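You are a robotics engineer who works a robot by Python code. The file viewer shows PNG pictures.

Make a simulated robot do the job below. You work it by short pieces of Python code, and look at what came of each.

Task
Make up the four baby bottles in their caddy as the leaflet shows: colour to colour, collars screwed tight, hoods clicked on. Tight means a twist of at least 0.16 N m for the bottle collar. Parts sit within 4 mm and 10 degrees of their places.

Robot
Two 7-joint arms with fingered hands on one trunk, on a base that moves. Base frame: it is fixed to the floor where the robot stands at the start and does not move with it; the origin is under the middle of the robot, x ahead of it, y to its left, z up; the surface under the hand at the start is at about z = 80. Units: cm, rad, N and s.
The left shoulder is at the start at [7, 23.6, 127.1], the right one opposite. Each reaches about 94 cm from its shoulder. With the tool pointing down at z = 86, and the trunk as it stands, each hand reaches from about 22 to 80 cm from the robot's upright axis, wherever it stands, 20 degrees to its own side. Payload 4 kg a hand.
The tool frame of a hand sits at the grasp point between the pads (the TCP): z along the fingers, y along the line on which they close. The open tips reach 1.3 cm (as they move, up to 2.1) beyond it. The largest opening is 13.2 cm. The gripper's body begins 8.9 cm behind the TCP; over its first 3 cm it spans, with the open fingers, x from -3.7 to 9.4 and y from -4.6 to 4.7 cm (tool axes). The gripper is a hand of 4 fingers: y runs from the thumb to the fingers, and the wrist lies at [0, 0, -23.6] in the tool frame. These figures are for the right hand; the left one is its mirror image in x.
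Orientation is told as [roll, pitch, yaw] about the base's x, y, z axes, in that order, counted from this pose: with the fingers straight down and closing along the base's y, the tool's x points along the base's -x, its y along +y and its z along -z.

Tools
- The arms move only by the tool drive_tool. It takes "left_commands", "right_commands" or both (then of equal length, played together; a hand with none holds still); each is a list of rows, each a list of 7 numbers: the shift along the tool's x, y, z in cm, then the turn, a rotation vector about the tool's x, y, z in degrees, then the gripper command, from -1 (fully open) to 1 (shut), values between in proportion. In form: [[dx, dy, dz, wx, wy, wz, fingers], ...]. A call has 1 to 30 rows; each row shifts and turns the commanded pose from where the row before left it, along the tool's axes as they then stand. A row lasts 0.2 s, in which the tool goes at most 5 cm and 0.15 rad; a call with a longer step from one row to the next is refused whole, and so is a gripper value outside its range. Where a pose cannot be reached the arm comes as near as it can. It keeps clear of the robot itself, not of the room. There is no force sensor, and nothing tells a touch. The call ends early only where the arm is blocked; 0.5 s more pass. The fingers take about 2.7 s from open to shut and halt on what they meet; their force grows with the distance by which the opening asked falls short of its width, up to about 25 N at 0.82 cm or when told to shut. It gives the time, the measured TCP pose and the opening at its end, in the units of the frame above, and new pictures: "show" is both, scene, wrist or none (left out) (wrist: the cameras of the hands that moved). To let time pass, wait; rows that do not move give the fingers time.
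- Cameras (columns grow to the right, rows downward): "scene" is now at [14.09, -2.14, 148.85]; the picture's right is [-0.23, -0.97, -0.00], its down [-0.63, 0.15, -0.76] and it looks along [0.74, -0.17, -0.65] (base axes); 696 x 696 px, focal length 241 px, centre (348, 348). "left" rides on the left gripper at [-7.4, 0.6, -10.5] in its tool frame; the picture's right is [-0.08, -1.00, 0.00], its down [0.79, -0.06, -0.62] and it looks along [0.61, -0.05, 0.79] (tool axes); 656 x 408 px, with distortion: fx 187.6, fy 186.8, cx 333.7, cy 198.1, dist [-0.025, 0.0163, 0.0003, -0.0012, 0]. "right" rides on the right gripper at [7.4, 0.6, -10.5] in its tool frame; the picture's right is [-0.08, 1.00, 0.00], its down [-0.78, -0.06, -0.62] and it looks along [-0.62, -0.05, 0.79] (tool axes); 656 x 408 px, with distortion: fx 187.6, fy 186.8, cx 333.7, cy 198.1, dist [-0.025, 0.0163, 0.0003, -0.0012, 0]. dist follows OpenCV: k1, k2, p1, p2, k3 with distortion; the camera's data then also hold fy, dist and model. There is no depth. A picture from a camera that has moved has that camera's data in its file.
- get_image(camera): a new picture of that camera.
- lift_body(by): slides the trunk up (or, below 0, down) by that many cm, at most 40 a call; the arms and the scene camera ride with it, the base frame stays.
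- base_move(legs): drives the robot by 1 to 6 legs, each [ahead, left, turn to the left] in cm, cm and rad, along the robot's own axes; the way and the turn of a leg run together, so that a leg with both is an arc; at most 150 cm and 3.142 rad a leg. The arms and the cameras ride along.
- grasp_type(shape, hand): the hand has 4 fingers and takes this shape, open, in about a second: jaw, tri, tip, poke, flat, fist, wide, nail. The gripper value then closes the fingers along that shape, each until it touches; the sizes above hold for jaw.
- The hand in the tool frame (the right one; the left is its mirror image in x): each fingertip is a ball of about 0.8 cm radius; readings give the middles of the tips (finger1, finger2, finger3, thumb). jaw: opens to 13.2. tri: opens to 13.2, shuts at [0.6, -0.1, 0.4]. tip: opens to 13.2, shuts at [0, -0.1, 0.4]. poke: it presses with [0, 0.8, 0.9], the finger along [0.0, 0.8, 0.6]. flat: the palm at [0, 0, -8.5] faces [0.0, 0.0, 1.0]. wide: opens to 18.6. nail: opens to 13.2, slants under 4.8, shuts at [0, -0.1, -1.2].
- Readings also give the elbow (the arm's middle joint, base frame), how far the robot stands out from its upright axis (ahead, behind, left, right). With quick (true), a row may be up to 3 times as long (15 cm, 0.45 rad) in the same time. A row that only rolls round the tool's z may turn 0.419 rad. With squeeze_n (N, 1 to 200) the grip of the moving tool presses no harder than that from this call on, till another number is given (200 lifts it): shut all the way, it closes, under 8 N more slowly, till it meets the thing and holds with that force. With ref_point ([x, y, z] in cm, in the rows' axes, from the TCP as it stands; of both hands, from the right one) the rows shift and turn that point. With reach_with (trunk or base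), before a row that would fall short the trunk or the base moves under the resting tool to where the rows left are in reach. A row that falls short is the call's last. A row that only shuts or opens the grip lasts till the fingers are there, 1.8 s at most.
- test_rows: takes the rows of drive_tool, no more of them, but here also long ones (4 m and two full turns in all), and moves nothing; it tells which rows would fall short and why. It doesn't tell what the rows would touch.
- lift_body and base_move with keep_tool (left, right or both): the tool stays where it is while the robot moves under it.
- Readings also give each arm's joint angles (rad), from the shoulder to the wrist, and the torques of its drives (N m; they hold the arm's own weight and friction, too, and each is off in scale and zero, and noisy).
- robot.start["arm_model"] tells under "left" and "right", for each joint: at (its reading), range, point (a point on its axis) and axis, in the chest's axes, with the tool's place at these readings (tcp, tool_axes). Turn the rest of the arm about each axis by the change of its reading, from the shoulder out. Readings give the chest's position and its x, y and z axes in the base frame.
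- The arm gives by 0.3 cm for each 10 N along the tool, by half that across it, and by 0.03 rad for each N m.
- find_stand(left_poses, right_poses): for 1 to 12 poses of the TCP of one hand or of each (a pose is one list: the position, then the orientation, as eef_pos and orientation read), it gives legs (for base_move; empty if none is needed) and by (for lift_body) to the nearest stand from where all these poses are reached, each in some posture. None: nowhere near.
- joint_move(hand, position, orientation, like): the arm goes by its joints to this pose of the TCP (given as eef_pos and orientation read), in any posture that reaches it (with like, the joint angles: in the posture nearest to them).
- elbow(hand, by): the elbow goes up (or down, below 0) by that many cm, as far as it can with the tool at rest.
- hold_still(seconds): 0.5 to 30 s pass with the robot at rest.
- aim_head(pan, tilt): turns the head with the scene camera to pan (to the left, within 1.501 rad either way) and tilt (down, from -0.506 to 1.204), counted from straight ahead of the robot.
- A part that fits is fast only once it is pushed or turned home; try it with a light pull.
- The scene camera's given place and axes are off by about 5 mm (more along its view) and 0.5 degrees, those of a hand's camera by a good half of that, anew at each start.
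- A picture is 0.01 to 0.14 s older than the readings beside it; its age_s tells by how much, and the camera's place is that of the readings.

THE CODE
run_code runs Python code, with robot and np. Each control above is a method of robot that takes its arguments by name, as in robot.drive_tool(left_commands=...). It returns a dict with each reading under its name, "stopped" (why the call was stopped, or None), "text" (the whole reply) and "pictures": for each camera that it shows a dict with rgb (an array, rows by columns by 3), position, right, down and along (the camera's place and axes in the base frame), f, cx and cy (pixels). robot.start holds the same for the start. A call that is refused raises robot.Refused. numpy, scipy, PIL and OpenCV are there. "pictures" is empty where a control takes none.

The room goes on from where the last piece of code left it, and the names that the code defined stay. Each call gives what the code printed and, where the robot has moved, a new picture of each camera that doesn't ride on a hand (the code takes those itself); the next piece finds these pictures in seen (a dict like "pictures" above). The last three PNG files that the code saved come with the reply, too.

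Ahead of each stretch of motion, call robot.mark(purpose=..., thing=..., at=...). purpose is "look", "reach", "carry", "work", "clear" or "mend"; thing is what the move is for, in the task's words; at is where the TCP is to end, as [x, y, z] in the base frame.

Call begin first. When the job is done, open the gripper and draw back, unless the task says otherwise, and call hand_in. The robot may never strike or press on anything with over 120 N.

Request:
begin()

```text
The code runs in /workdir/runs/start0.
time: 0.0
left_eef_pos: [56.8, 6.48, 104.19]
left_orientation: [0.002, 0.004, -0.001]
left_width: 13.2
left_shape: jaw
left_fingertips: [[-2.29, 7.38, 0.55], [-0.01, 7.39, 0.54], [2.33, 7.41, 0.57], [0.01, -7.7, 0.41]]
left_joint angles: [2.0, 0.244, -1.967, 1.504, -1.312, 0.431, -1.908]
left_joint torques: [24.08, 2.0, 7.76, -3.21, -0.07, -0.16, 0.16]
left_elbow: [38.83, 29.07, 140.3]
right_eef_pos: [50.15, -33.44, 103.26]
right_orientation: [0.002, 0.002, 0.0]
right_width: 13.18
right_shape: jaw
right_fingertips: [[2.23, 7.4, 0.43], [0.03, 7.43, 0.49], [-2.34, 7.49, 0.45], [0.03, -7.48, 0.33]]
right_joint angles: [-0.681, 2.389, 0.518, 1.93, -1.026, 0.443, 0.969]
right_joint torques: [15.43, 6.73, 7.26, -4.05, -0.02, -0.14, -0.06]
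right_elbow: [25.81, -46.06, 145.84]
trunk travel left (down, up): [-75.0, 19.0]
robot x, y, heading: [0.16, 0.25, 0.002]
stands out: [66.9, 28.8, 36.7, 54.7]
chest position: [0.57, -0.06, 127.06]
chest axes: [[1.0, 0.0, -0.0038], [0.0, 1.0, 0.001], [0.0038, -0.001, 1.0]]
head pan, tilt: [-0.23, 0.703]
at 0 s; pictures: scene
```

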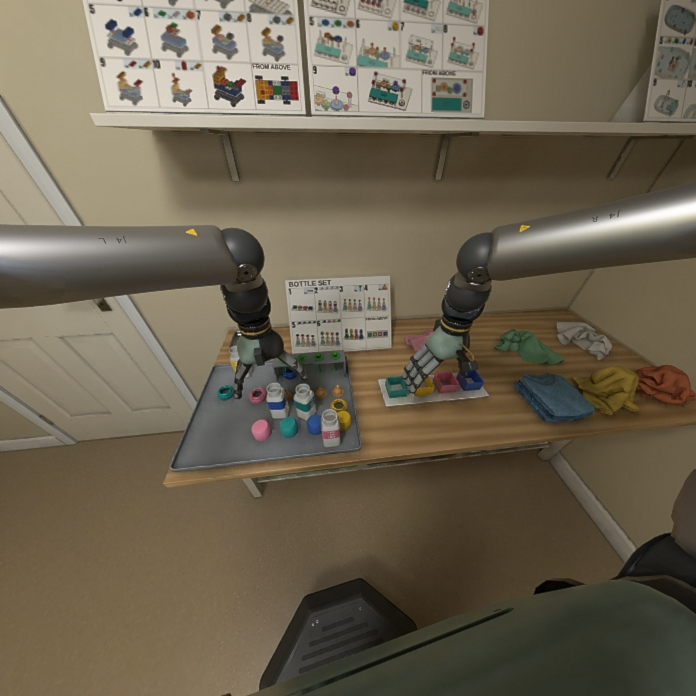

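```python
from PIL import Image
import cv2, json
print(robot.start.keys())
print(robot.start['arm_model'])
def save(img,name,scale=1,box=None):
    im=Image.fromarray(img)
    if box: im=im.crop(box)
    if scale!=1: im=im.resize((int(im.width*scale),int(im.height*scale)),Image.LANCZOS)
    im.save(name)
S=robot.start['pictures']['scene']
print({k:v for k,v in S.items() if k!='rgb'})
L0=robot.get_image(camera='left'); R0=robot.get_image(camera='right')
print(L0.keys())
L0=L0['pictures']['left']; R0=R0['pictures']['right']
print({k:v for k,v in L0.items() if k!='rgb'})
save(S['rgb'],'s.png',4,(160,260,510,480))
save(L0['rgb'],'l.png',2); save(R0['rgb'],'r.png',2)
```

```text
dict_keys(['stopped', 'text', 'time', 'left_eef_pos', 'left_orientation', 'left_width', 'left_shape', 'left_fingertips', 'left_joint angles', 'left_joint torques', 'left_elbow', 'right_eef_pos', 'right_orientation', 'right_width', 'right_shape', 'right_fingertips', 'right_joint angles', 'right_joint torques', 'right_elbow', 'trunk travel left (down, up)', 'robot x, y, heading', 'stands out', 'chest position', 'chest axes', 'head pan, tilt', 'pictures', 'arm_model'])
{'left': {'at': [2.00015, 0.244, -1.96646, 1.505, -1.31301, 0.4311, -1.90712], 'range': [[-1.15192, 2.96706], [-0.40143, 2.56563], [-2.56563, 2.56563], [0.03491, 2.51327], [-1.46608, 1.46608], [-2.00713, 2.00713], [-3.00197, 3.00197]], 'point': [[6.52, 16.35, 0.04], [6.52, 23.68, 0.03], [15.69, 26.2, 4.27], [38.25, 29.27, 13.37], [52.74, 5.62, 8.3], [55.88, 6.7, 1.19], [55.91, 6.69, -4.31]], 'axis': [[0.0, -1.0, 0.001], [-0.4197, 0.0009, 0.9076], [-0.8808, -0.2419, -0.4071], [0.3028, 0.3732, -0.877], [-0.8549, -0.3003, -0.423], [-0.3301, 0.9439, -0.003], [-0.0063, 0.0009, 1.0]], 'slides': [False, False, False, False, False, False, False],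 'tcp': [56.03, 6.67, -22.44], 'tool_axes': [[-1.0, 0.0, -0.0063], [0.0, 1.0, -0.0009], [0.0063, -0.0009, -1.0]]}, 'right': {'at': [-0.6812, 2.38988, 0.51836, 1.93086, -1.02625, 0.44331, 0.96918], 'range': [[-1.15192, 2.96706], [-0.40143, 2.56563], [-2.56563, 2.56563], [0.03491, 2.51327], [-1.46608, 1.46608], [-2.00713, 2.00713], [-3.00197, 3.00197]], 'point': [[6.52, -16.1, 0.07], [6.52, -23.42, 0.08], [11.29, -30.53, 6.02], [25.21, -45.99, 18.99], [46.33, -31.37, 7.35], [49.15, -33.29, 0.28], [49.19, -33.29, -5.21]], 'axis': [[0.0, -1.0, 0.001], [-0.7792, 0.0006, 0.6268], [0.4579, -0.6823, 0.5699], [-0.0142, 0.6354, 0.7721], [0.7417, -0.5111, 0.4343], [0.5662, 0.8243, 0.003], [0.0066, -0.0009, -1.0]], 'slides': [False, False, False, False, False, False, False], 'tcp': [49.3, -33.31, -23.35], 'tool_axes': [[-1.0, 0.0002, -0.0066], [0.0002, 1.0, -0.0009], [0.0066, -0.0009, -1.0]]}}
{'position': array([ 14.09,  -2.14, 148.85]), 'right': array([-2.279e-01, -9.737e-01, -1.000e-04]), 'down': array([-0.6323,  0.1481, -0.7604]), 'along': array([ 0.7404, -0.1732, -0.6494]), 'f': 241.2, 'cx': 348.0, 'cy': 348.0, 'age_s': 0.051}
dict_keys(['stopped', 'text', 'taken', 'pictures'])
{'position': array([ 64.12,   7.02, 114.65]), 'right': array([ 0.0773, -0.997 , -0.0013]), 'down': array([-0.7836, -0.0616,  0.6182]), 'along': array([-0.6164, -0.0467, -0.786 ]), 'f': 187.6, 'cx': 333.7, 'cy': 198.1, 'fy': 186.8, 'dist': array([-0.025 ,  0.0163,  0.0003, -0.0012,  0.    ]), 'model': 'radial', 'age_s': 0.047}
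at 0 s; pictures: s.png, l.png, r.png
```

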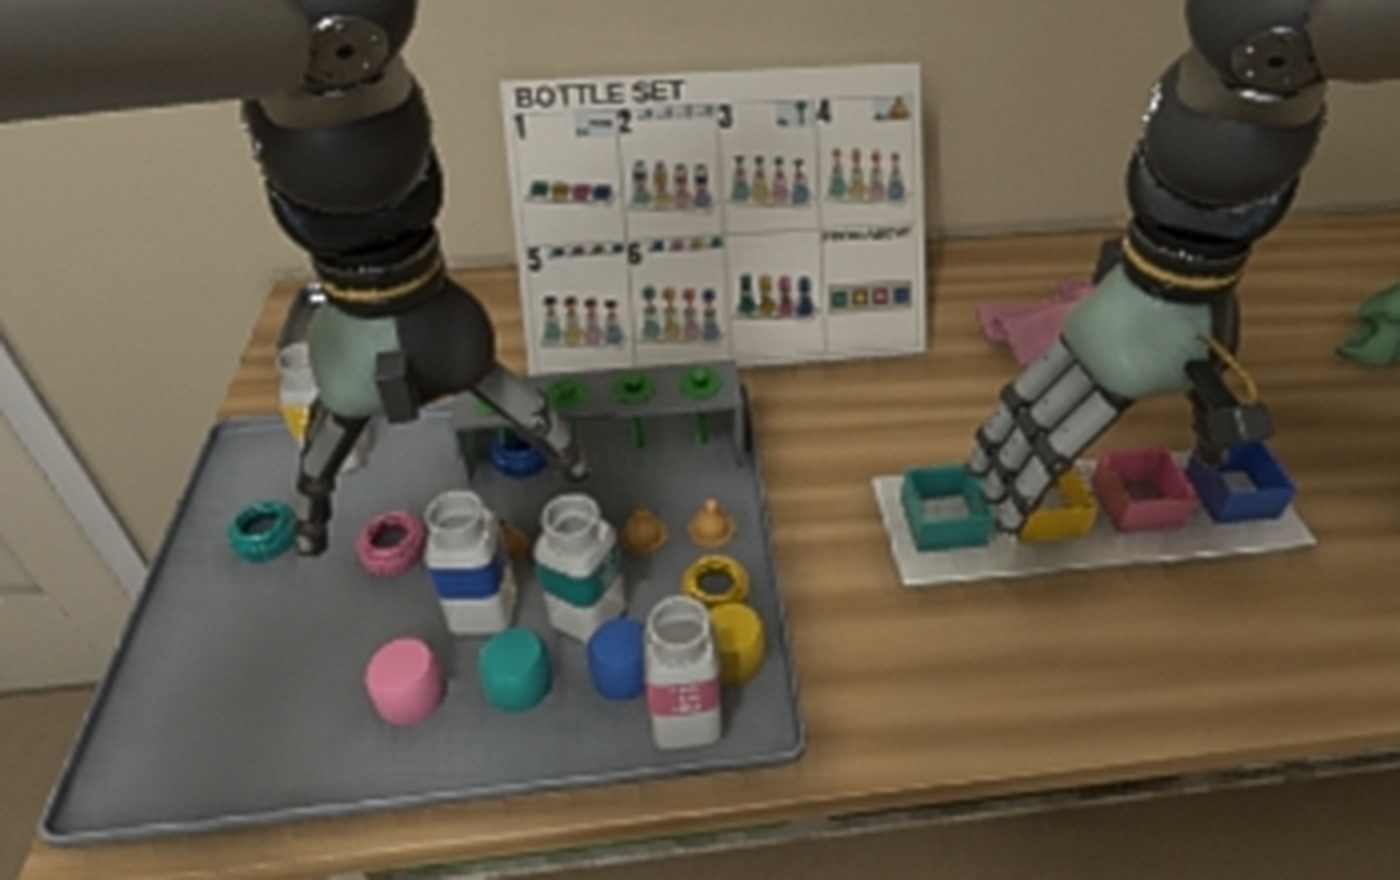

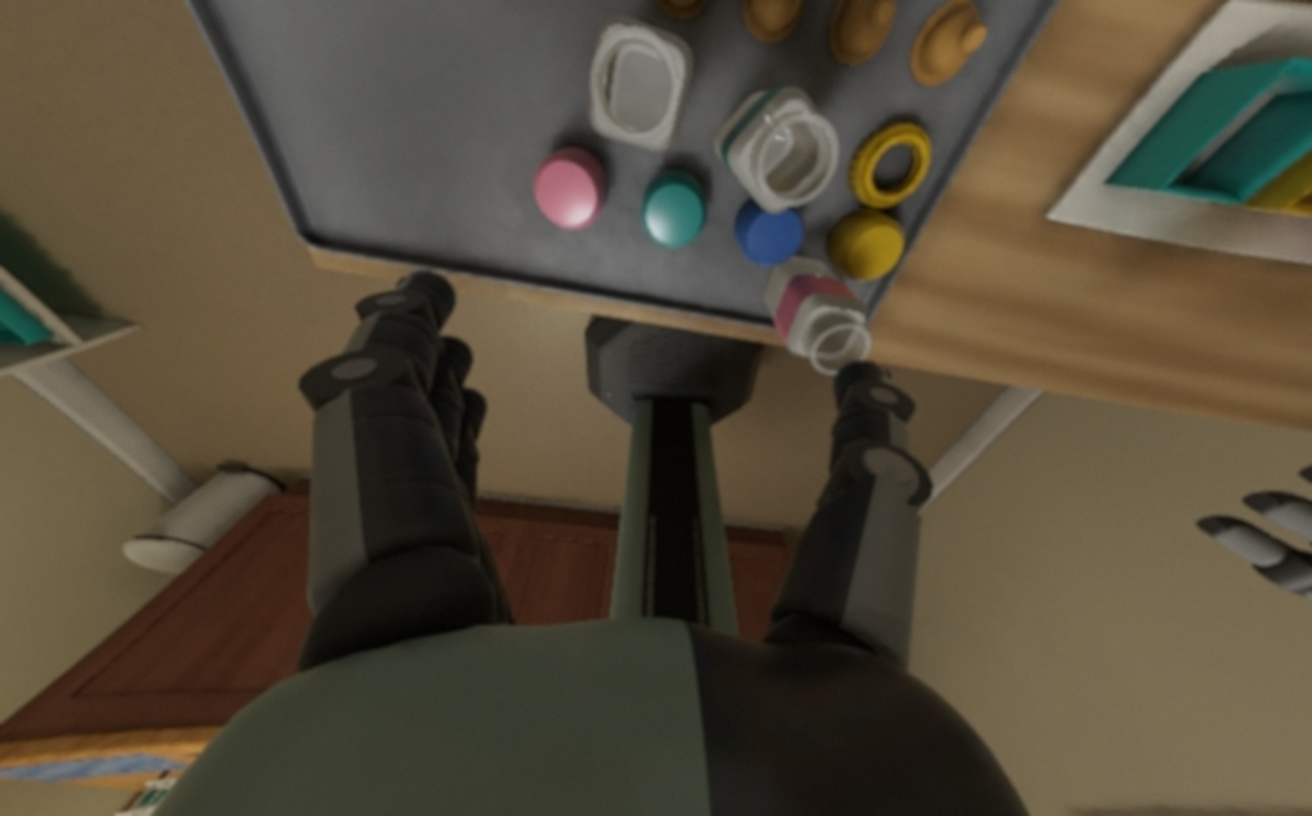

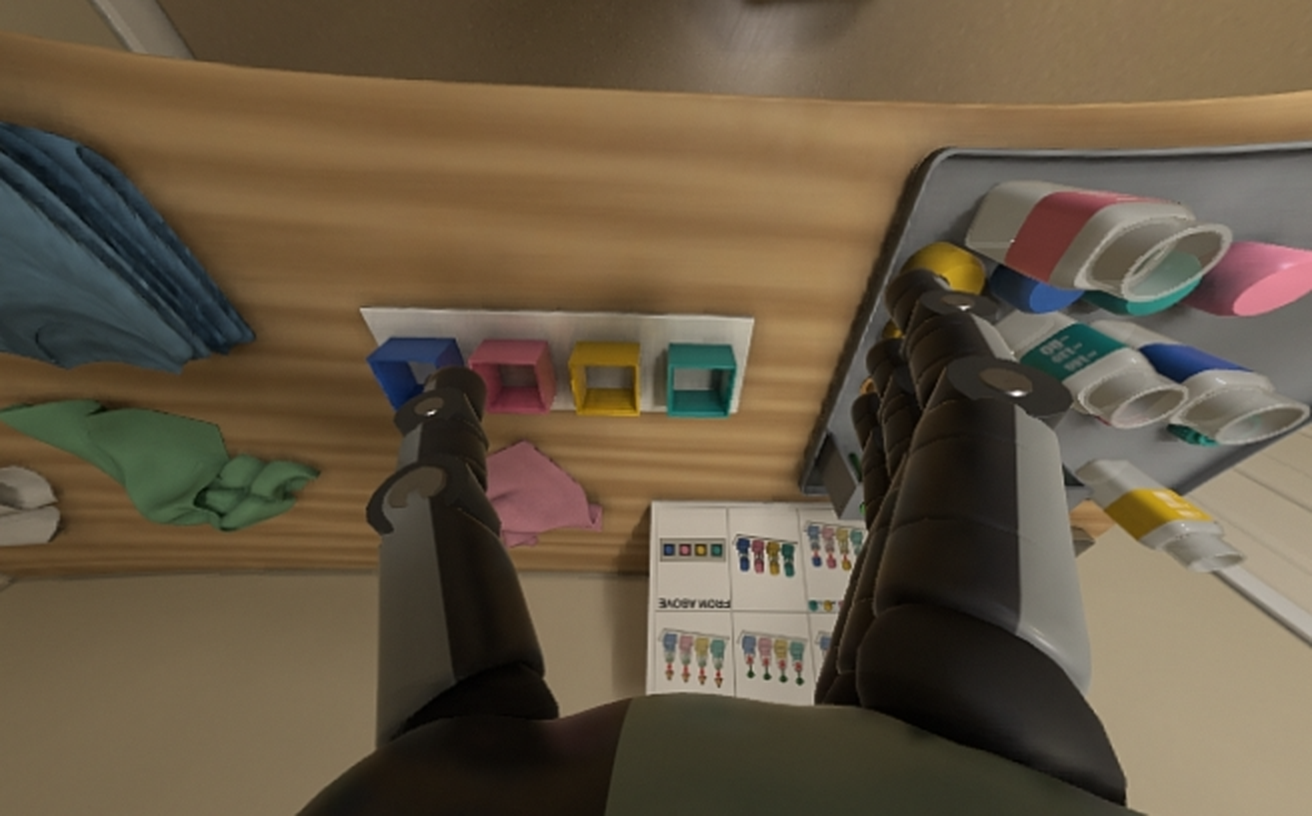

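```python
save(S['rgb'],'s1.png',11,(280,270,400,360))
save(S['rgb'],'s2.png',8,(205,335,370,460))
im=Image.fromarray(R0['rgb']).crop((315,240,445,355)).rotate(180); im.resize((1300,1150),Image.LANCZOS).save('r1.png')
print(R0['position'])
```

```text
[ 42.76 -32.78 113.85]
at 0 s; pictures: s1.png, s2.png, r1.png
```

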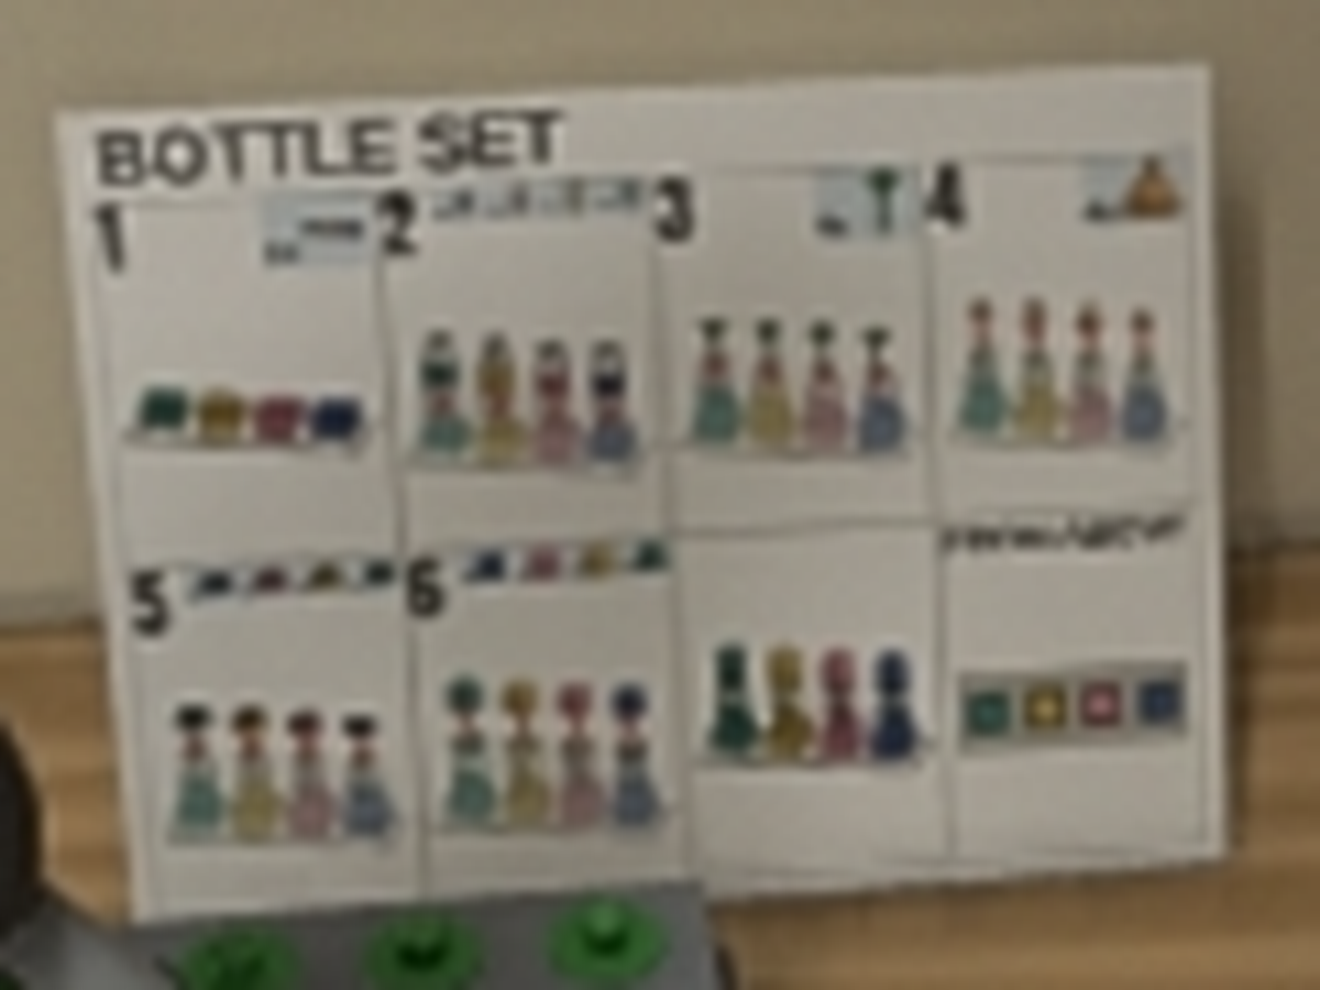

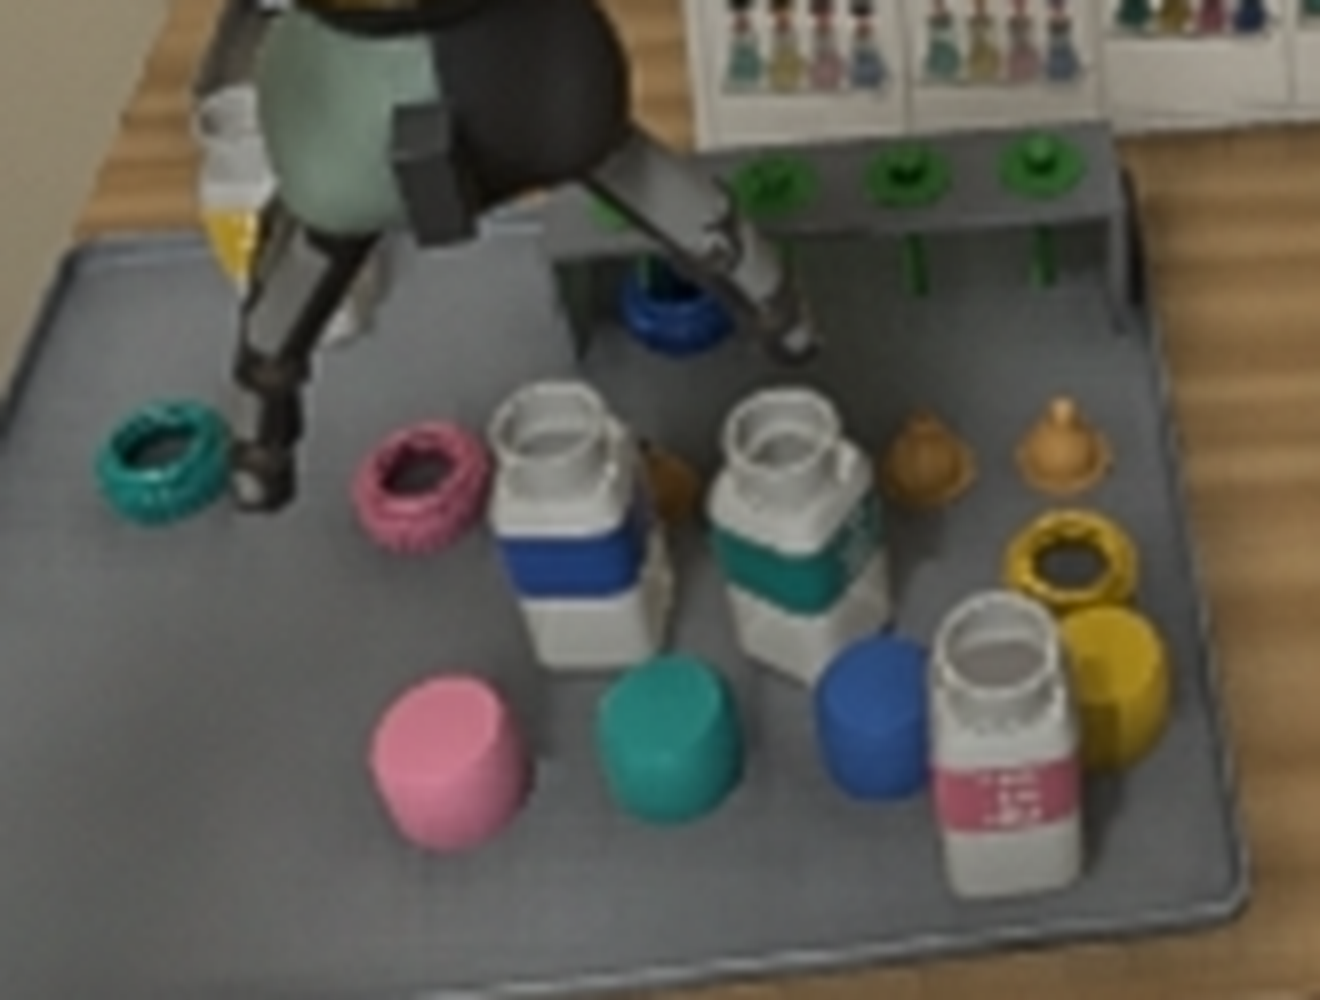

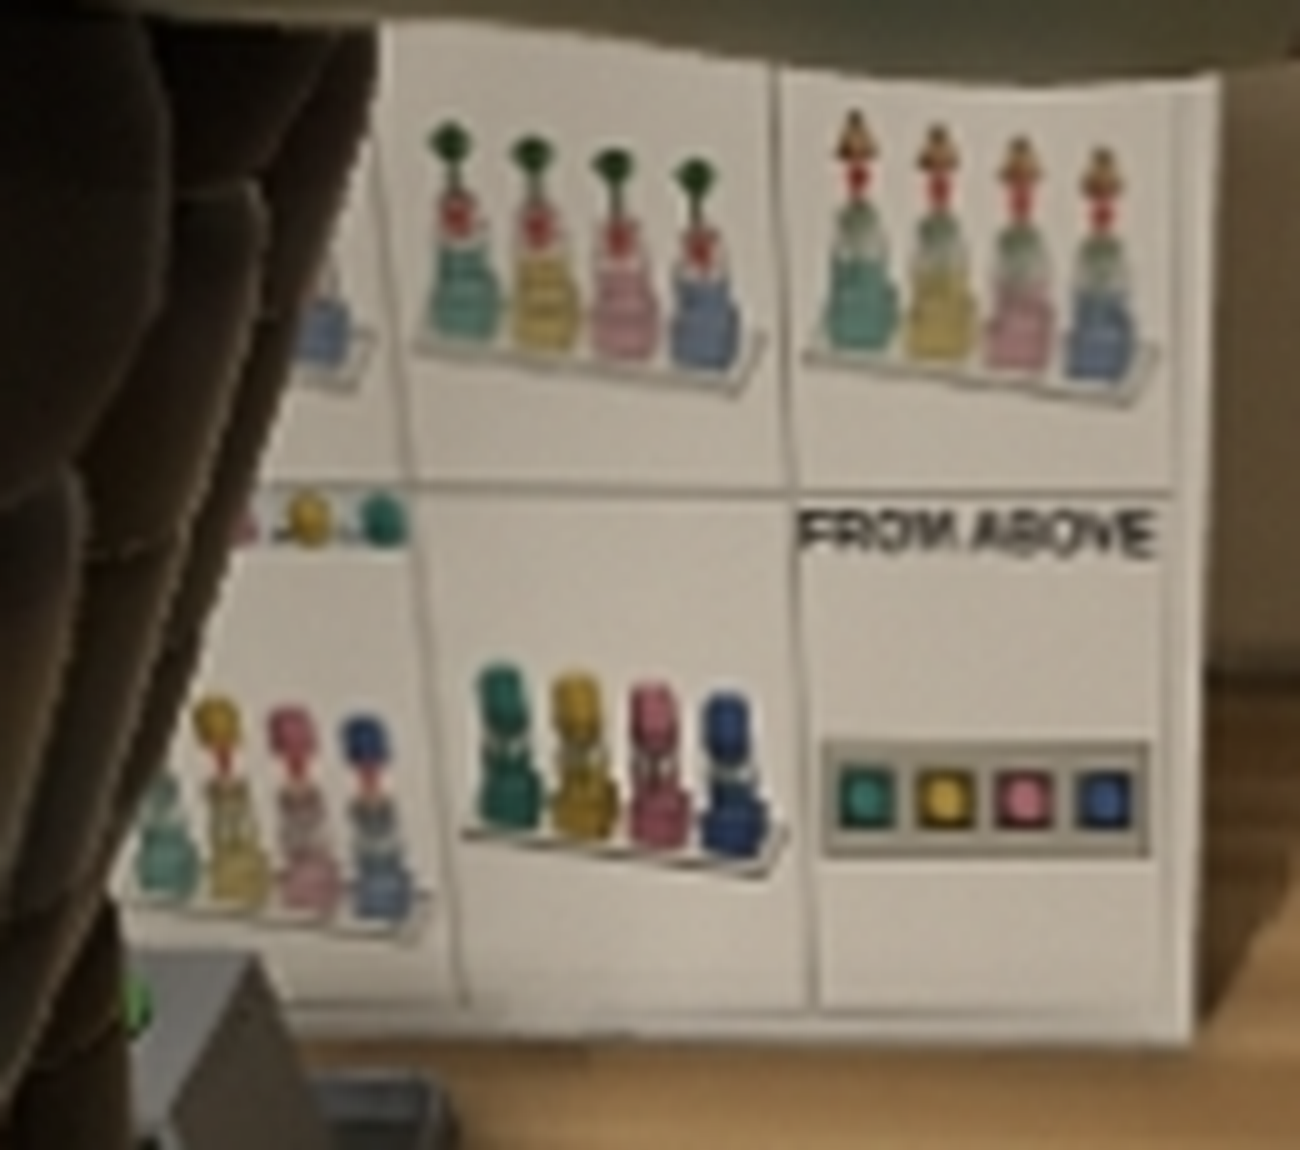

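```python
from scipy.spatial.transform import Rotation as Rot
from scipy.optimize import least_squares
from PIL import ImageDraw
np.set_printoptions(precision=2,suppress=True,linewidth=160)
def camR(c):
    M=np.array([c['right'],c['down'],c['along']],float)
    U,_,Vt=np.linalg.svd(M); return U@Vt
def Kof(c): return np.array([[c['f'],0,c['cx']],[0,c.get('fy',c['f']),c['cy']],[0,0,1.]])
def proj(c,P):
    P=np.atleast_2d(np.array(P,float)); Q=(P-c['position'])@camR(c).T
    x=Q[:,0]/Q[:,2]; y=Q[:,1]/Q[:,2]
    if 'dist' in c:
        k1,k2,p1,p2,k3=c['dist']; r2=x*x+y*y; d=1+k1*r2+k2*r2*r2+k3*r2**3
        x,y=x*d+2*p1*x*y+p2*(r2+2*x*x), y*d+p1*(r2+2*y*y)+2*p2*x*y
    return np.stack([c['f']*x+c['cx'],c.get('fy',c['f'])*y+c['cy']],1)
def ray(c,uv):
    uv=np.atleast_2d(np.array(uv,float))
    if 'dist' in c:
        n=cv2.undistortPointsIter(uv[:,None,:],Kof(c),np.array(c['dist']),None,None,(cv2.TERM_CRITERIA_COUNT,60,0))[:,0,:]
    else: n=(uv-[c['cx'],c['cy']])/c['f']
    d=np.c_[n,np.ones(len(n))]@camR(c); return d/np.linalg.norm(d,axis=1)[:,None]
def onz(c,uv,z):
    d=ray(c,uv); t=(z-c['position'][2])/d[:,2]; return c['position']+d*t[:,None]
def tri(obs):
    A=np.zeros((3,3)); b=np.zeros(3)
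    for c,uv in obs:
        d=ray(c,uv)[0]; M=np.eye(3)-np.outer(d,d); A+=M; b+=M@c['position']
    P=np.linalg.solve(A,b)
    return P,[np.round(proj(c,P)[0]-uv,1).tolist() for c,uv in obs]
def zoom(c,box,name,sc=None,curves=None,grid=10,gamma=1.0):
    x0,y0,x1,y1=[int(v) for v in box]
    if sc is None: sc=max(1,int(min(1400/(x1-x0),1100/(y1-y0))))
    a=c['rgb']
    if gamma!=1: a=(255*(a/255.)**gamma).astype(np.uint8)
    im=Image.fromarray(a).crop((x0,y0,x1,y1)).resize(((x1-x0)*sc,(y1-y0)*sc),Image.BICUBIC)
    d=ImageDraw.Draw(im)
    f=lambda u,v:((u-x0+0.5)*sc,(v-y0+0.5)*sc)
    if grid:
        for u in range((x0//grid+1)*grid,x1,grid):
            d.line([(f(u,0)[0],0),(f(u,0)[0],10)],fill=(255,255,0)); d.text((f(u,0)[0]-8,12),str(u),fill=(255,255,0))
            for v in range((y0//grid+1)*grid,y1,grid):
                p=f(u,v); d.ellipse([p[0]-1,p[1]-1,p[0]+1,p[1]+1],fill=(255,255,0))
        for v in range((y0//grid+1)*grid,y1,grid):
            d.line([(0,f(0,v)[1]),(10,f(0,v)[1])],fill=(255,255,0)); d.text((12,f(0,v)[1]-5),str(v),fill=(255,255,0))
    for cv in (curves or []):
        uv=proj(c,cv)
        if len(uv)==1:
            p=f(*uv[0]); d.line([p[0]-5,p[1],p[0]+5,p[1]],fill=(255,0,0)); d.line([p[0],p[1]-5,p[0],p[1]+5],fill=(255,0,0))
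        else: d.line([f(*p) for p in uv],fill=(255,0,0),width=1)
    im.save(name); return sc
def avgimg(cam,n=6):
    ps=[robot.get_image(camera=cam)['pictures'][cam] for _ in range(n)]
    c=dict(ps[0]); c['rgb']=np.mean([p['rgb'].astype(float) for p in ps],0).round().astype(np.uint8); return c
S0=avgimg('scene'); L0=avgimg('left'); R0=avgimg('right')
print(zoom(R0,(170,140,390,220),'a.png'))
print(zoom(S0,(370,360,500,415),'b.png'))
print(zoom(L0,(255,0,510,200),'c.png'))
```

```text
6
10
5
at 0 s; pictures: a.png, b.png, c.png
```

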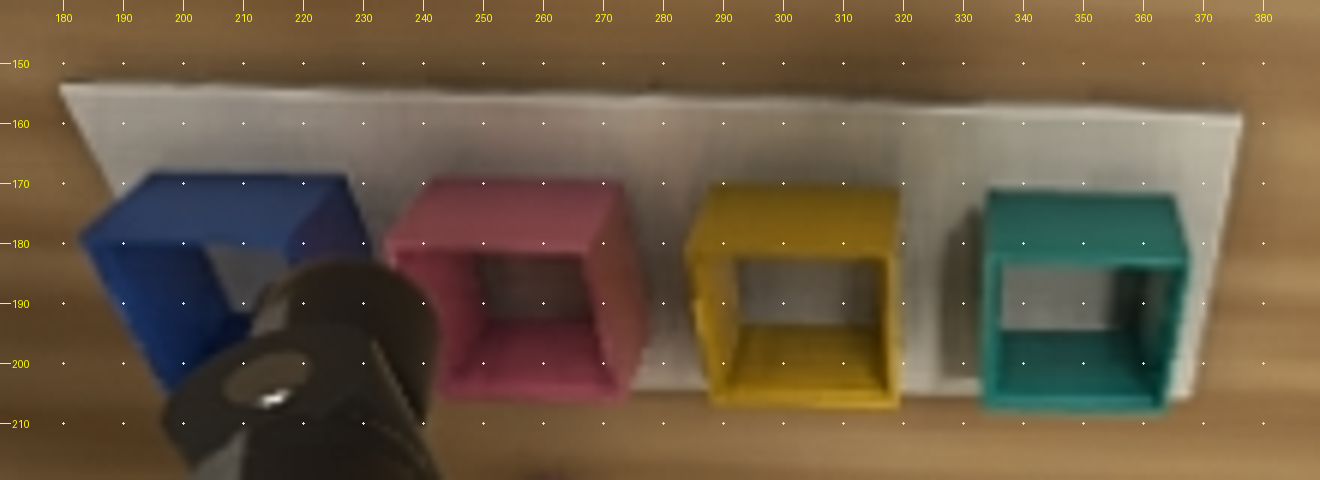

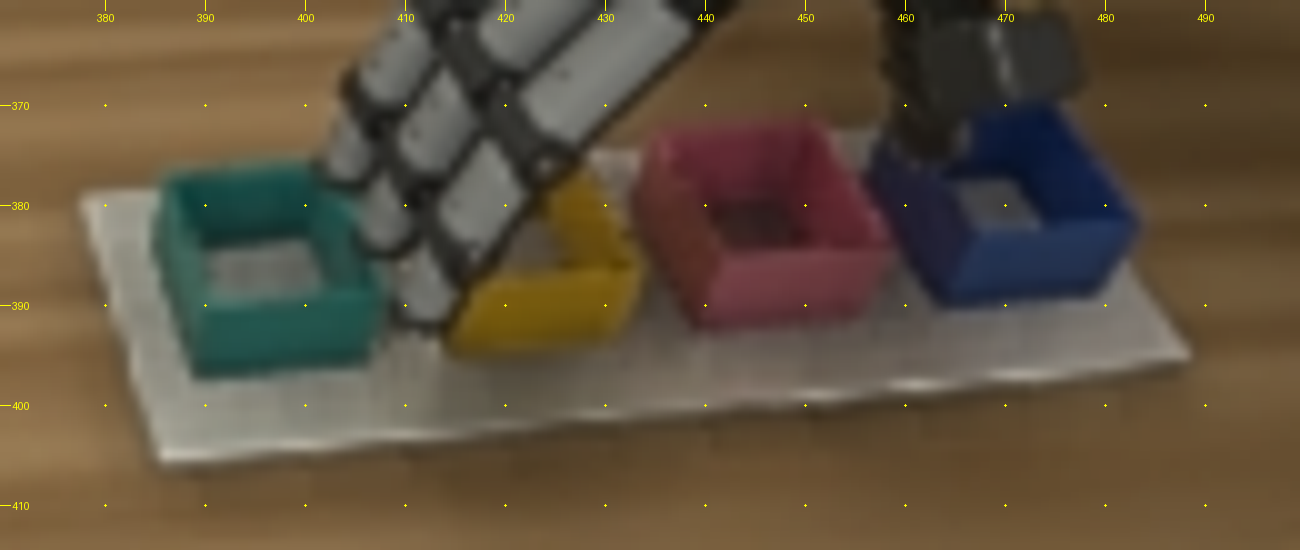

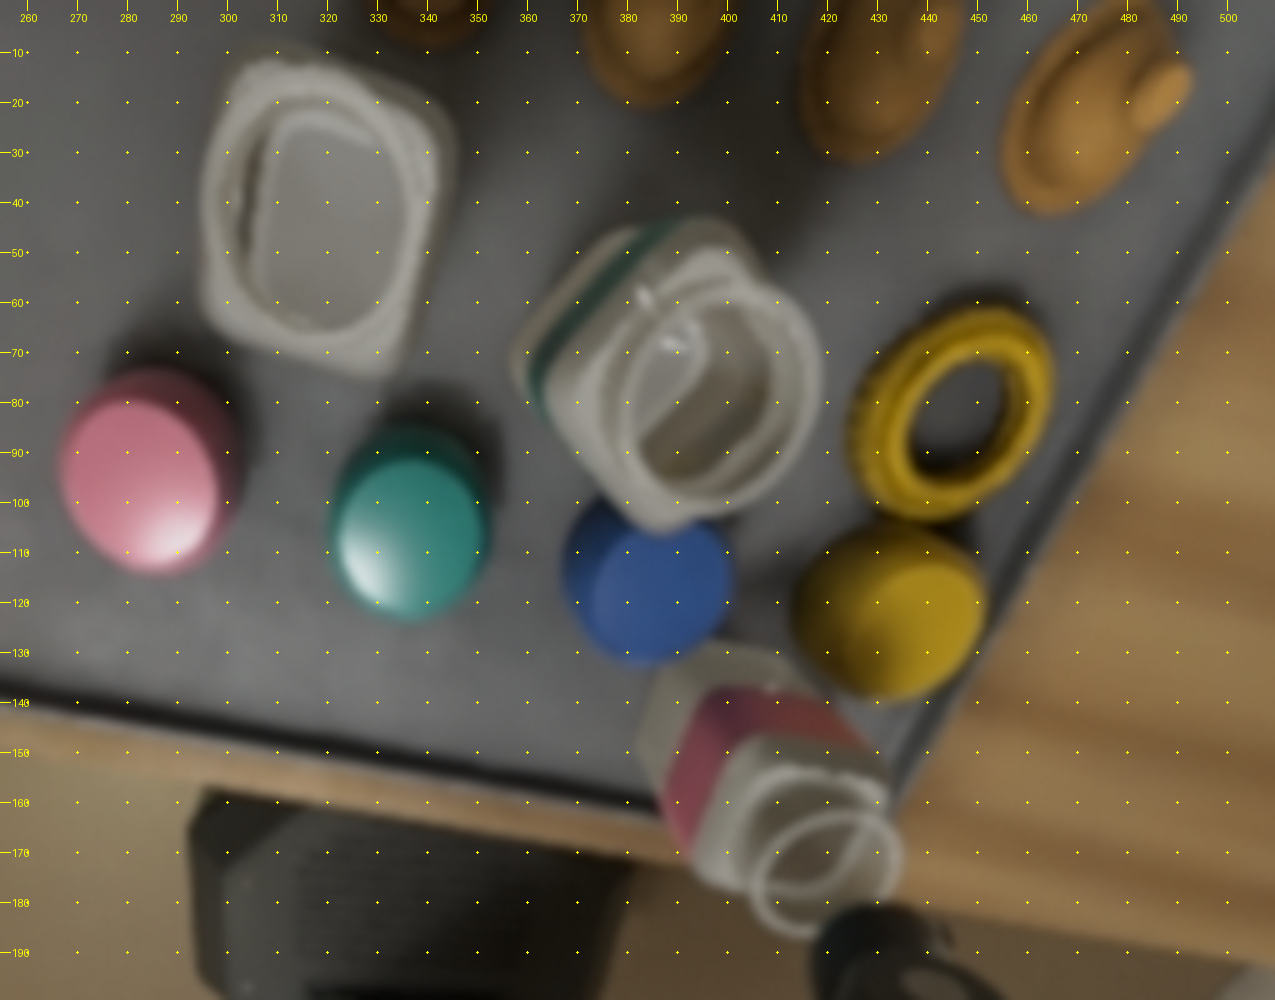

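```python
print(zoom(R0,(400,60,656,300),'a.png',gamma=0.8))
print(zoom(S0,(210,335,365,455),'b.png',gamma=0.8))
print(zoom(L0,(500,0,656,150),'c.png',gamma=0.8))
```

```text
4
9
7
at 0 s; pictures: a.png, b.png, c.png
```

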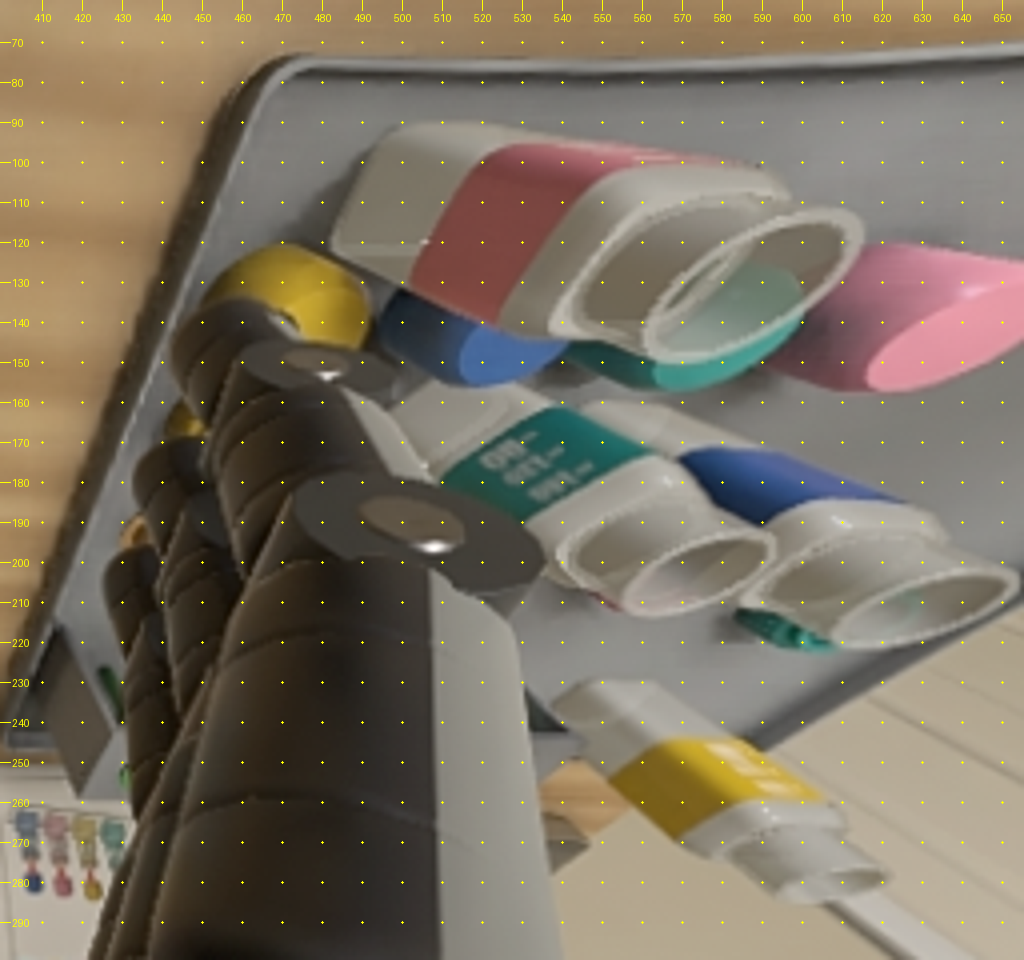

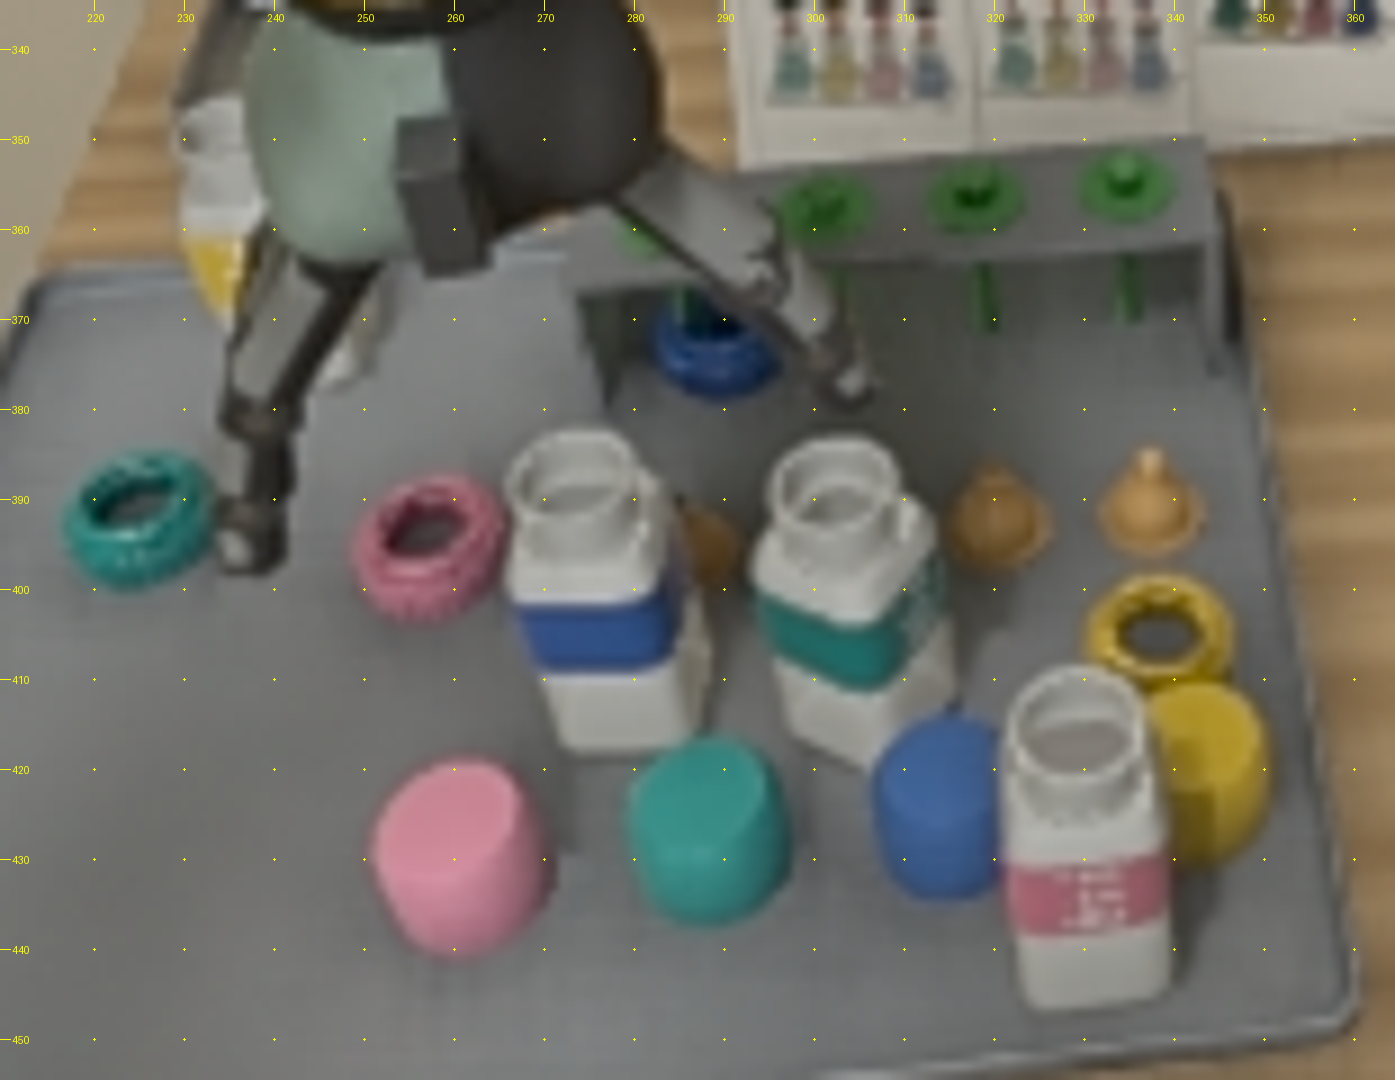

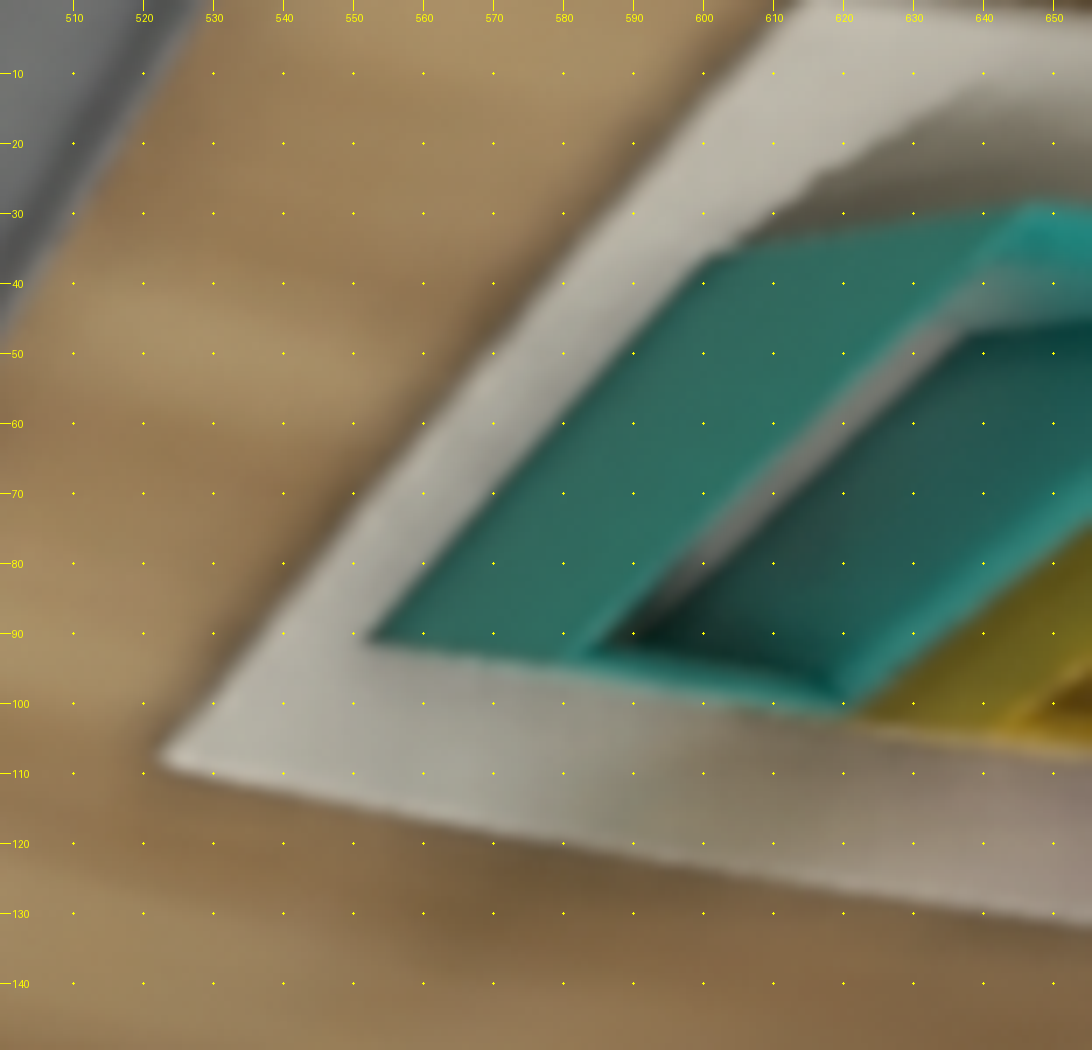

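```python
T={
'caddy near left':[(S0,(385.3,405.7)),(R0,(376.7,158.5)),(L0,(522,108))],
'caddy near right':[(S0,(488.5,395)),(R0,(179.3,153.6))],
'caddy far left':[(S0,(377.3,378.8)),(R0,(368.2,205.8))],
'teal top near left':[(S0,(389.5,389.7)),(R0,(367.5,183.3)),(L0,(580,94.5))],
'teal top far left':[(S0,(385.6,376.8)),(R0,(364,208.3)),(L0,(645,28))],
'teal top near right':[(S0,(407.4,388.3)),(R0,(333,182.5)),(L0,(622,102))],
'teal bot near left':[(S0,(388.6,397.3)),(R0,(365,171.7)),(L0,(551.5,91))],
'pink top near left':[(S0,(441.3,385.6)),(R0,(267,181.3))],
'pink top near right':[(S0,(459,384)),(R0,(233.5,180.3))],
'blue top near left':[(S0,(466.8,383)),(R0,(217.5,180))],
'blue top near right':[(S0,(483.8,381.6)),(R0,(182.3,179))],
'pink mouth':[(S0,(329.3,415.3)),(R0,(588,131)),(L0,(419.5,174.5))],
'teal mouth':[(S0,(302.2,388.6)),(R0,(573.5,202.5)),(L0,(398,79))],
'blue mouth':[(S0,(273.3,387.6)),(R0,(630.5,211)),(L0,(318,43))],
'yellow mouth':[(S0,(235,348.7)),(R0,(607,281))],
'pink hood top':[(S0,(260,425)),(L0,(282,96.5))],
'teal hood top':[(S0,(287.5,422.5)),(L0,(336.5,107.5))],
'blue hood top':[(S0,(314.3,420)),(L0,(387,117))],
'yellow hood top':[(S0,(343,416)),(L0,(437.5,126))],
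'yellow collar top':[(S0,(338.3,404)),(L0,(447,83))],
'teat4 tip':[(S0,(337.3,385.5)),(L0,(489,17))],
}
for k,o in T.items():
    P,e=tri(o); print(k,P,e)
print('tray corners',onz(S0,[(172,469),(360,447),(214,366),(346,357)],81))
print('vents',onz(S0,[(284,359.5),(301,357.7),(318,356.5),(334.7,355.2)],88))
print('collars',onz(S0,[(225,390.5),(257.3,393.5),(289,371)],82.3))
print('teats',onz(S0,[(286,395),(320.6,393),(337.5,391.6)],80.6),onz(L0,[(473,20),(430,10)],80.6))
```

```text
caddy near left [ 59.44 -25.63  80.51] [[-0.4, 0.5], [0.4, -1.0], [3.5, -1.4]]
caddy near right [ 55.71 -63.34  80.4 ] [[0.2, -0.2], [0.6, -0.2]]
caddy far left [ 71.53 -26.95  80.84] [[0.0, 0.3], [0.0, 0.4]]
teal top near left [ 62.16 -27.84  85.  ] [[0.2, 0.8], [1.0, -0.6], [5.5, -2.4]]
teal top far left [ 68.24 -28.46  84.86] [[-0.4, 0.6], [0.2, -1.1], [11.4, -5.1]]
teal top near right [ 61.43 -34.09  84.97] [[0.4, 0.6], [1.3, -1.1], [6.9, -2.6]]
teal bot near left [ 62.08 -27.85  81.  ] [[-0.1, 0.8], [0.5, -0.4], [3.9, -1.7]]
pink top near left [ 61.66 -47.33  82.95] [[-0.1, -0.1], [-0.2, -0.2]]
pink top near right [ 61.16 -54.14  82.55] [[-0.2, -0.1], [-0.4, -0.2]]
blue top near left [ 60.88 -57.2   82.58] [[-0.0, 0.0], [-0.0, 0.0]]
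blue top near right [ 59.41 -62.77  83.67] [[0.2, -0.3], [0.6, -0.5]]
pink mouth [51.88 -5.63 92.9 ] [[-0.7, 0.1], [-2.7, 0.6], [0.6, 1.0]]
teal mouth [62.6   0.52 92.97] [[-0.0, 0.5], [0.3, 0.7], [0.5, -0.3]]
blue mouth [64.7   8.64 93.17] [[0.7, 0.5], [0.7, 1.1], [-1.8, -0.4]]
yellow mouth [86.23 22.17 92.89] [[-0.1, 0.8], [0.2, 1.5]]
pink hood top [58.6  14.13 84.95] [[0.5, -0.0], [-1.1, -0.0]]
teal hood top [57.71  6.23 84.83] [[0.3, -0.1], [-0.6, 0.1]]
blue hood top [56.93 -1.65 84.52] [[0.1, -0.1], [-0.2, 0.0]]
yellow hood top [ 56.29 -10.28  84.36] [[-0.4, 0.4], [1.4, -0.3]]
yellow collar top [62.02 -9.91 82.96] [[-0.4, 0.5], [1.7, -0.5]]
teat4 tip [ 68.77 -10.99  84.3 ] [[-0.3, 0.4], [2.2, -1.2]]
tray corners [[ 52.89  38.11  81.  ]
 [ 47.22 -13.49  81.  ]
 [ 92.87  34.26  81.  ]
 [ 86.04 -18.12  81.  ]]
vents [[ 82.49   6.04  88.  ]
 [ 82.05  -0.13  88.  ]
 [ 81.26  -6.36  88.  ]
 [ 80.55 -12.56  88.  ]]
collars [[77.4  27.54 82.3 ]
 [73.42 16.4  82.3 ]
 [81.93  5.15 82.3 ]]
teats [[ 71.92   6.92  80.6 ]
 [ 70.01  -5.16  80.6 ]
 [ 69.26 -11.17  80.6 ]] [[ 68.85 -11.07  80.6 ]
 [ 69.38  -5.05  80.6 ]]
at 0 s; pictures: none, as the robot has not moved
```

```python
AM=robot.start['arm_model']
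def fk(side,q,full=False):
    m=AM[side]; R=np.eye(3); t=np.zeros(3); pts=[]; axs=[]
    for i in range(7):
        p=np.array(m['point'][i]); a=np.array(m['axis'][i]); a=a/np.linalg.norm(a)
        pts.append(R@p+t); axs.append(R@a)
        Ri=Rot.from_rotvec(a*(q[i]-m['at'][i])).as_matrix()
        t=R@(p-Ri@p)+t; R=R@Ri
    P=R@np.array(m['tcp'])+t; Rt=R@np.array(m['tool_axes']).T
    return (P,Rt,np.array(pts),np.array(axs)) if full else (P,Rt)
RD=np.diag([-1.,1,-1])
def RofO(o): return Rot.from_euler('xyz',o).as_matrix()@RD
def OofR(R): return Rot.from_matrix(R@RD.T).as_euler('xyz')
def Rdown(yaw_deg): return RofO([0,0,np.radians(yaw_deg)])
def ik(side,P,R,q0,chest,head,iters=80):
    Rc=Rot.from_euler('z',head).as_matrix(); Pt=Rc.T@(np.array(P)-chest); Rt=Rc.T@R
    rg=np.array(AM[side]['range']); q=np.array(q0,float); mid=rg.mean(1); half=(rg[:,1]-rg[:,0])/2
    for it in range(iters):
        p,r,pts,axs=fk(side,q,True)
        e=np.r_[(Pt-p)/30,Rot.from_matrix(Rt@r.T).as_rotvec()]
        J=np.vstack([np.cross(axs,p-pts).T/30,axs.T])
        Ji=J.T@np.linalg.inv(J@J.T+1e-3*np.eye(6))
        g=-0.1*((q-mid)/half)**5*(it<iters-15)
        dq=Ji@e+(np.eye(7)-Ji@J)@g
        dq*=min(1,0.3/np.abs(dq).max()); q=np.clip(q+dq,rg[:,0]+0.03,rg[:,1]-0.03)
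    p,r=fk(side,q)
    return q,np.linalg.norm(Pt-p)+30*np.linalg.norm(Rot.from_matrix(Rt@r.T).as_rotvec())
print('table near edge',onz(S0,[(166,486),(400,460),(696,425)],80))
print('table far edge',onz(S0,[(230,330),(420,319),(570,310)],80))
print('base front',onz(S0,[(305,595),(360,578)],20),onz(S0,[(305,595),(360,578)],30))
print('legs at floor',onz(S0,[(257,497),(543,461)],0))
print(tri([(S0,(305,595)),(L0,(297,159))]),tri([(S0,(360,578)),(L0,(381,173))]))
for uv in [(110,128),(225,133),(235,180),(440,180),(445,135),(600,135)]:
    d=ray(S0,uv)[0]; 
    print(uv,[np.round(S0['position']+d*(x-S0['position'][0])/d[0],1) for x in (80,100)])
for uv in [(92,114),(95,125),(400,130),(400,117)]:
    d=ray(S0,uv)[0]; 
    print(uv,[np.round(S0['position']+d*(x-S0['position'][0])/d[0],1) for x in (80,100)])
print('leaflet',tri([(S0,(391.5,348)),(R0,(325.5,251))]))
save(S0['rgb'],'a.png',2)
```

```text
table near edge [[  49.05   38.89   80.  ]
 [  41.4   -23.73   80.  ]
 [  30.27 -120.25   80.  ]]
table far edge [[ 118.55   31.79   80.  ]
 [ 106.43  -61.57   80.  ]
 [  96.01 -144.16   80.  ]]
base front [[26.14 11.58 20.  ]
 [25.91 -9.68 20.  ]] [[25.2  10.51 30.  ]
 [25.   -9.1  30.  ]]
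legs at floor [[  72.05   35.85    0.  ]
 [  52.56 -134.01    0.  ]]
(array([25.06, 14.98, 38.72]), [[-17.2, 2.6], [12.3, 1.5]]) (array([ 24.92, -11.68,  47.58]), [[9.8, -10.2], [-9.5, 2.1]])
(110, 128) [array([ 80. ,  25.7, 150.7]), array([100. ,  34.2, 151.3])]
(225, 133) [array([ 80. ,   6.7, 150.2]), array([100. ,   9.4, 150.6])]
(235, 180) [array([ 80. ,   7.1, 142.7]), array([100. ,   9.9, 140.9])]
(440, 180) [array([ 80. , -41.2, 141.6]), array([100. , -53. , 139.4])]
(445, 135) [array([ 80. , -40.1, 150.1]), array([100. , -51.6, 150.4])]
(600, 135) [array([ 80. , -84.2, 150.2]), array([ 100. , -109.2,  150.6])]
(92, 114) [array([ 80. ,  27.5, 152.5]), array([100. ,  36.4, 153.6])]
(95, 125) [array([ 80. ,  27.8, 151.1]), array([100. ,  36.9, 151.8])]
(400, 130) [array([ 80. , -29.1, 150.8]), array([100. , -37.3, 151.4])]
(400, 117) [array([ 80. , -28.8, 152.9]), array([100. , -36.9, 154.1])]
leaflet (array([ 86.78, -38.41,  81.44]), [[0.1, -0.2], [0.1, -0.3]])
at 0 s; pictures: a.png
```

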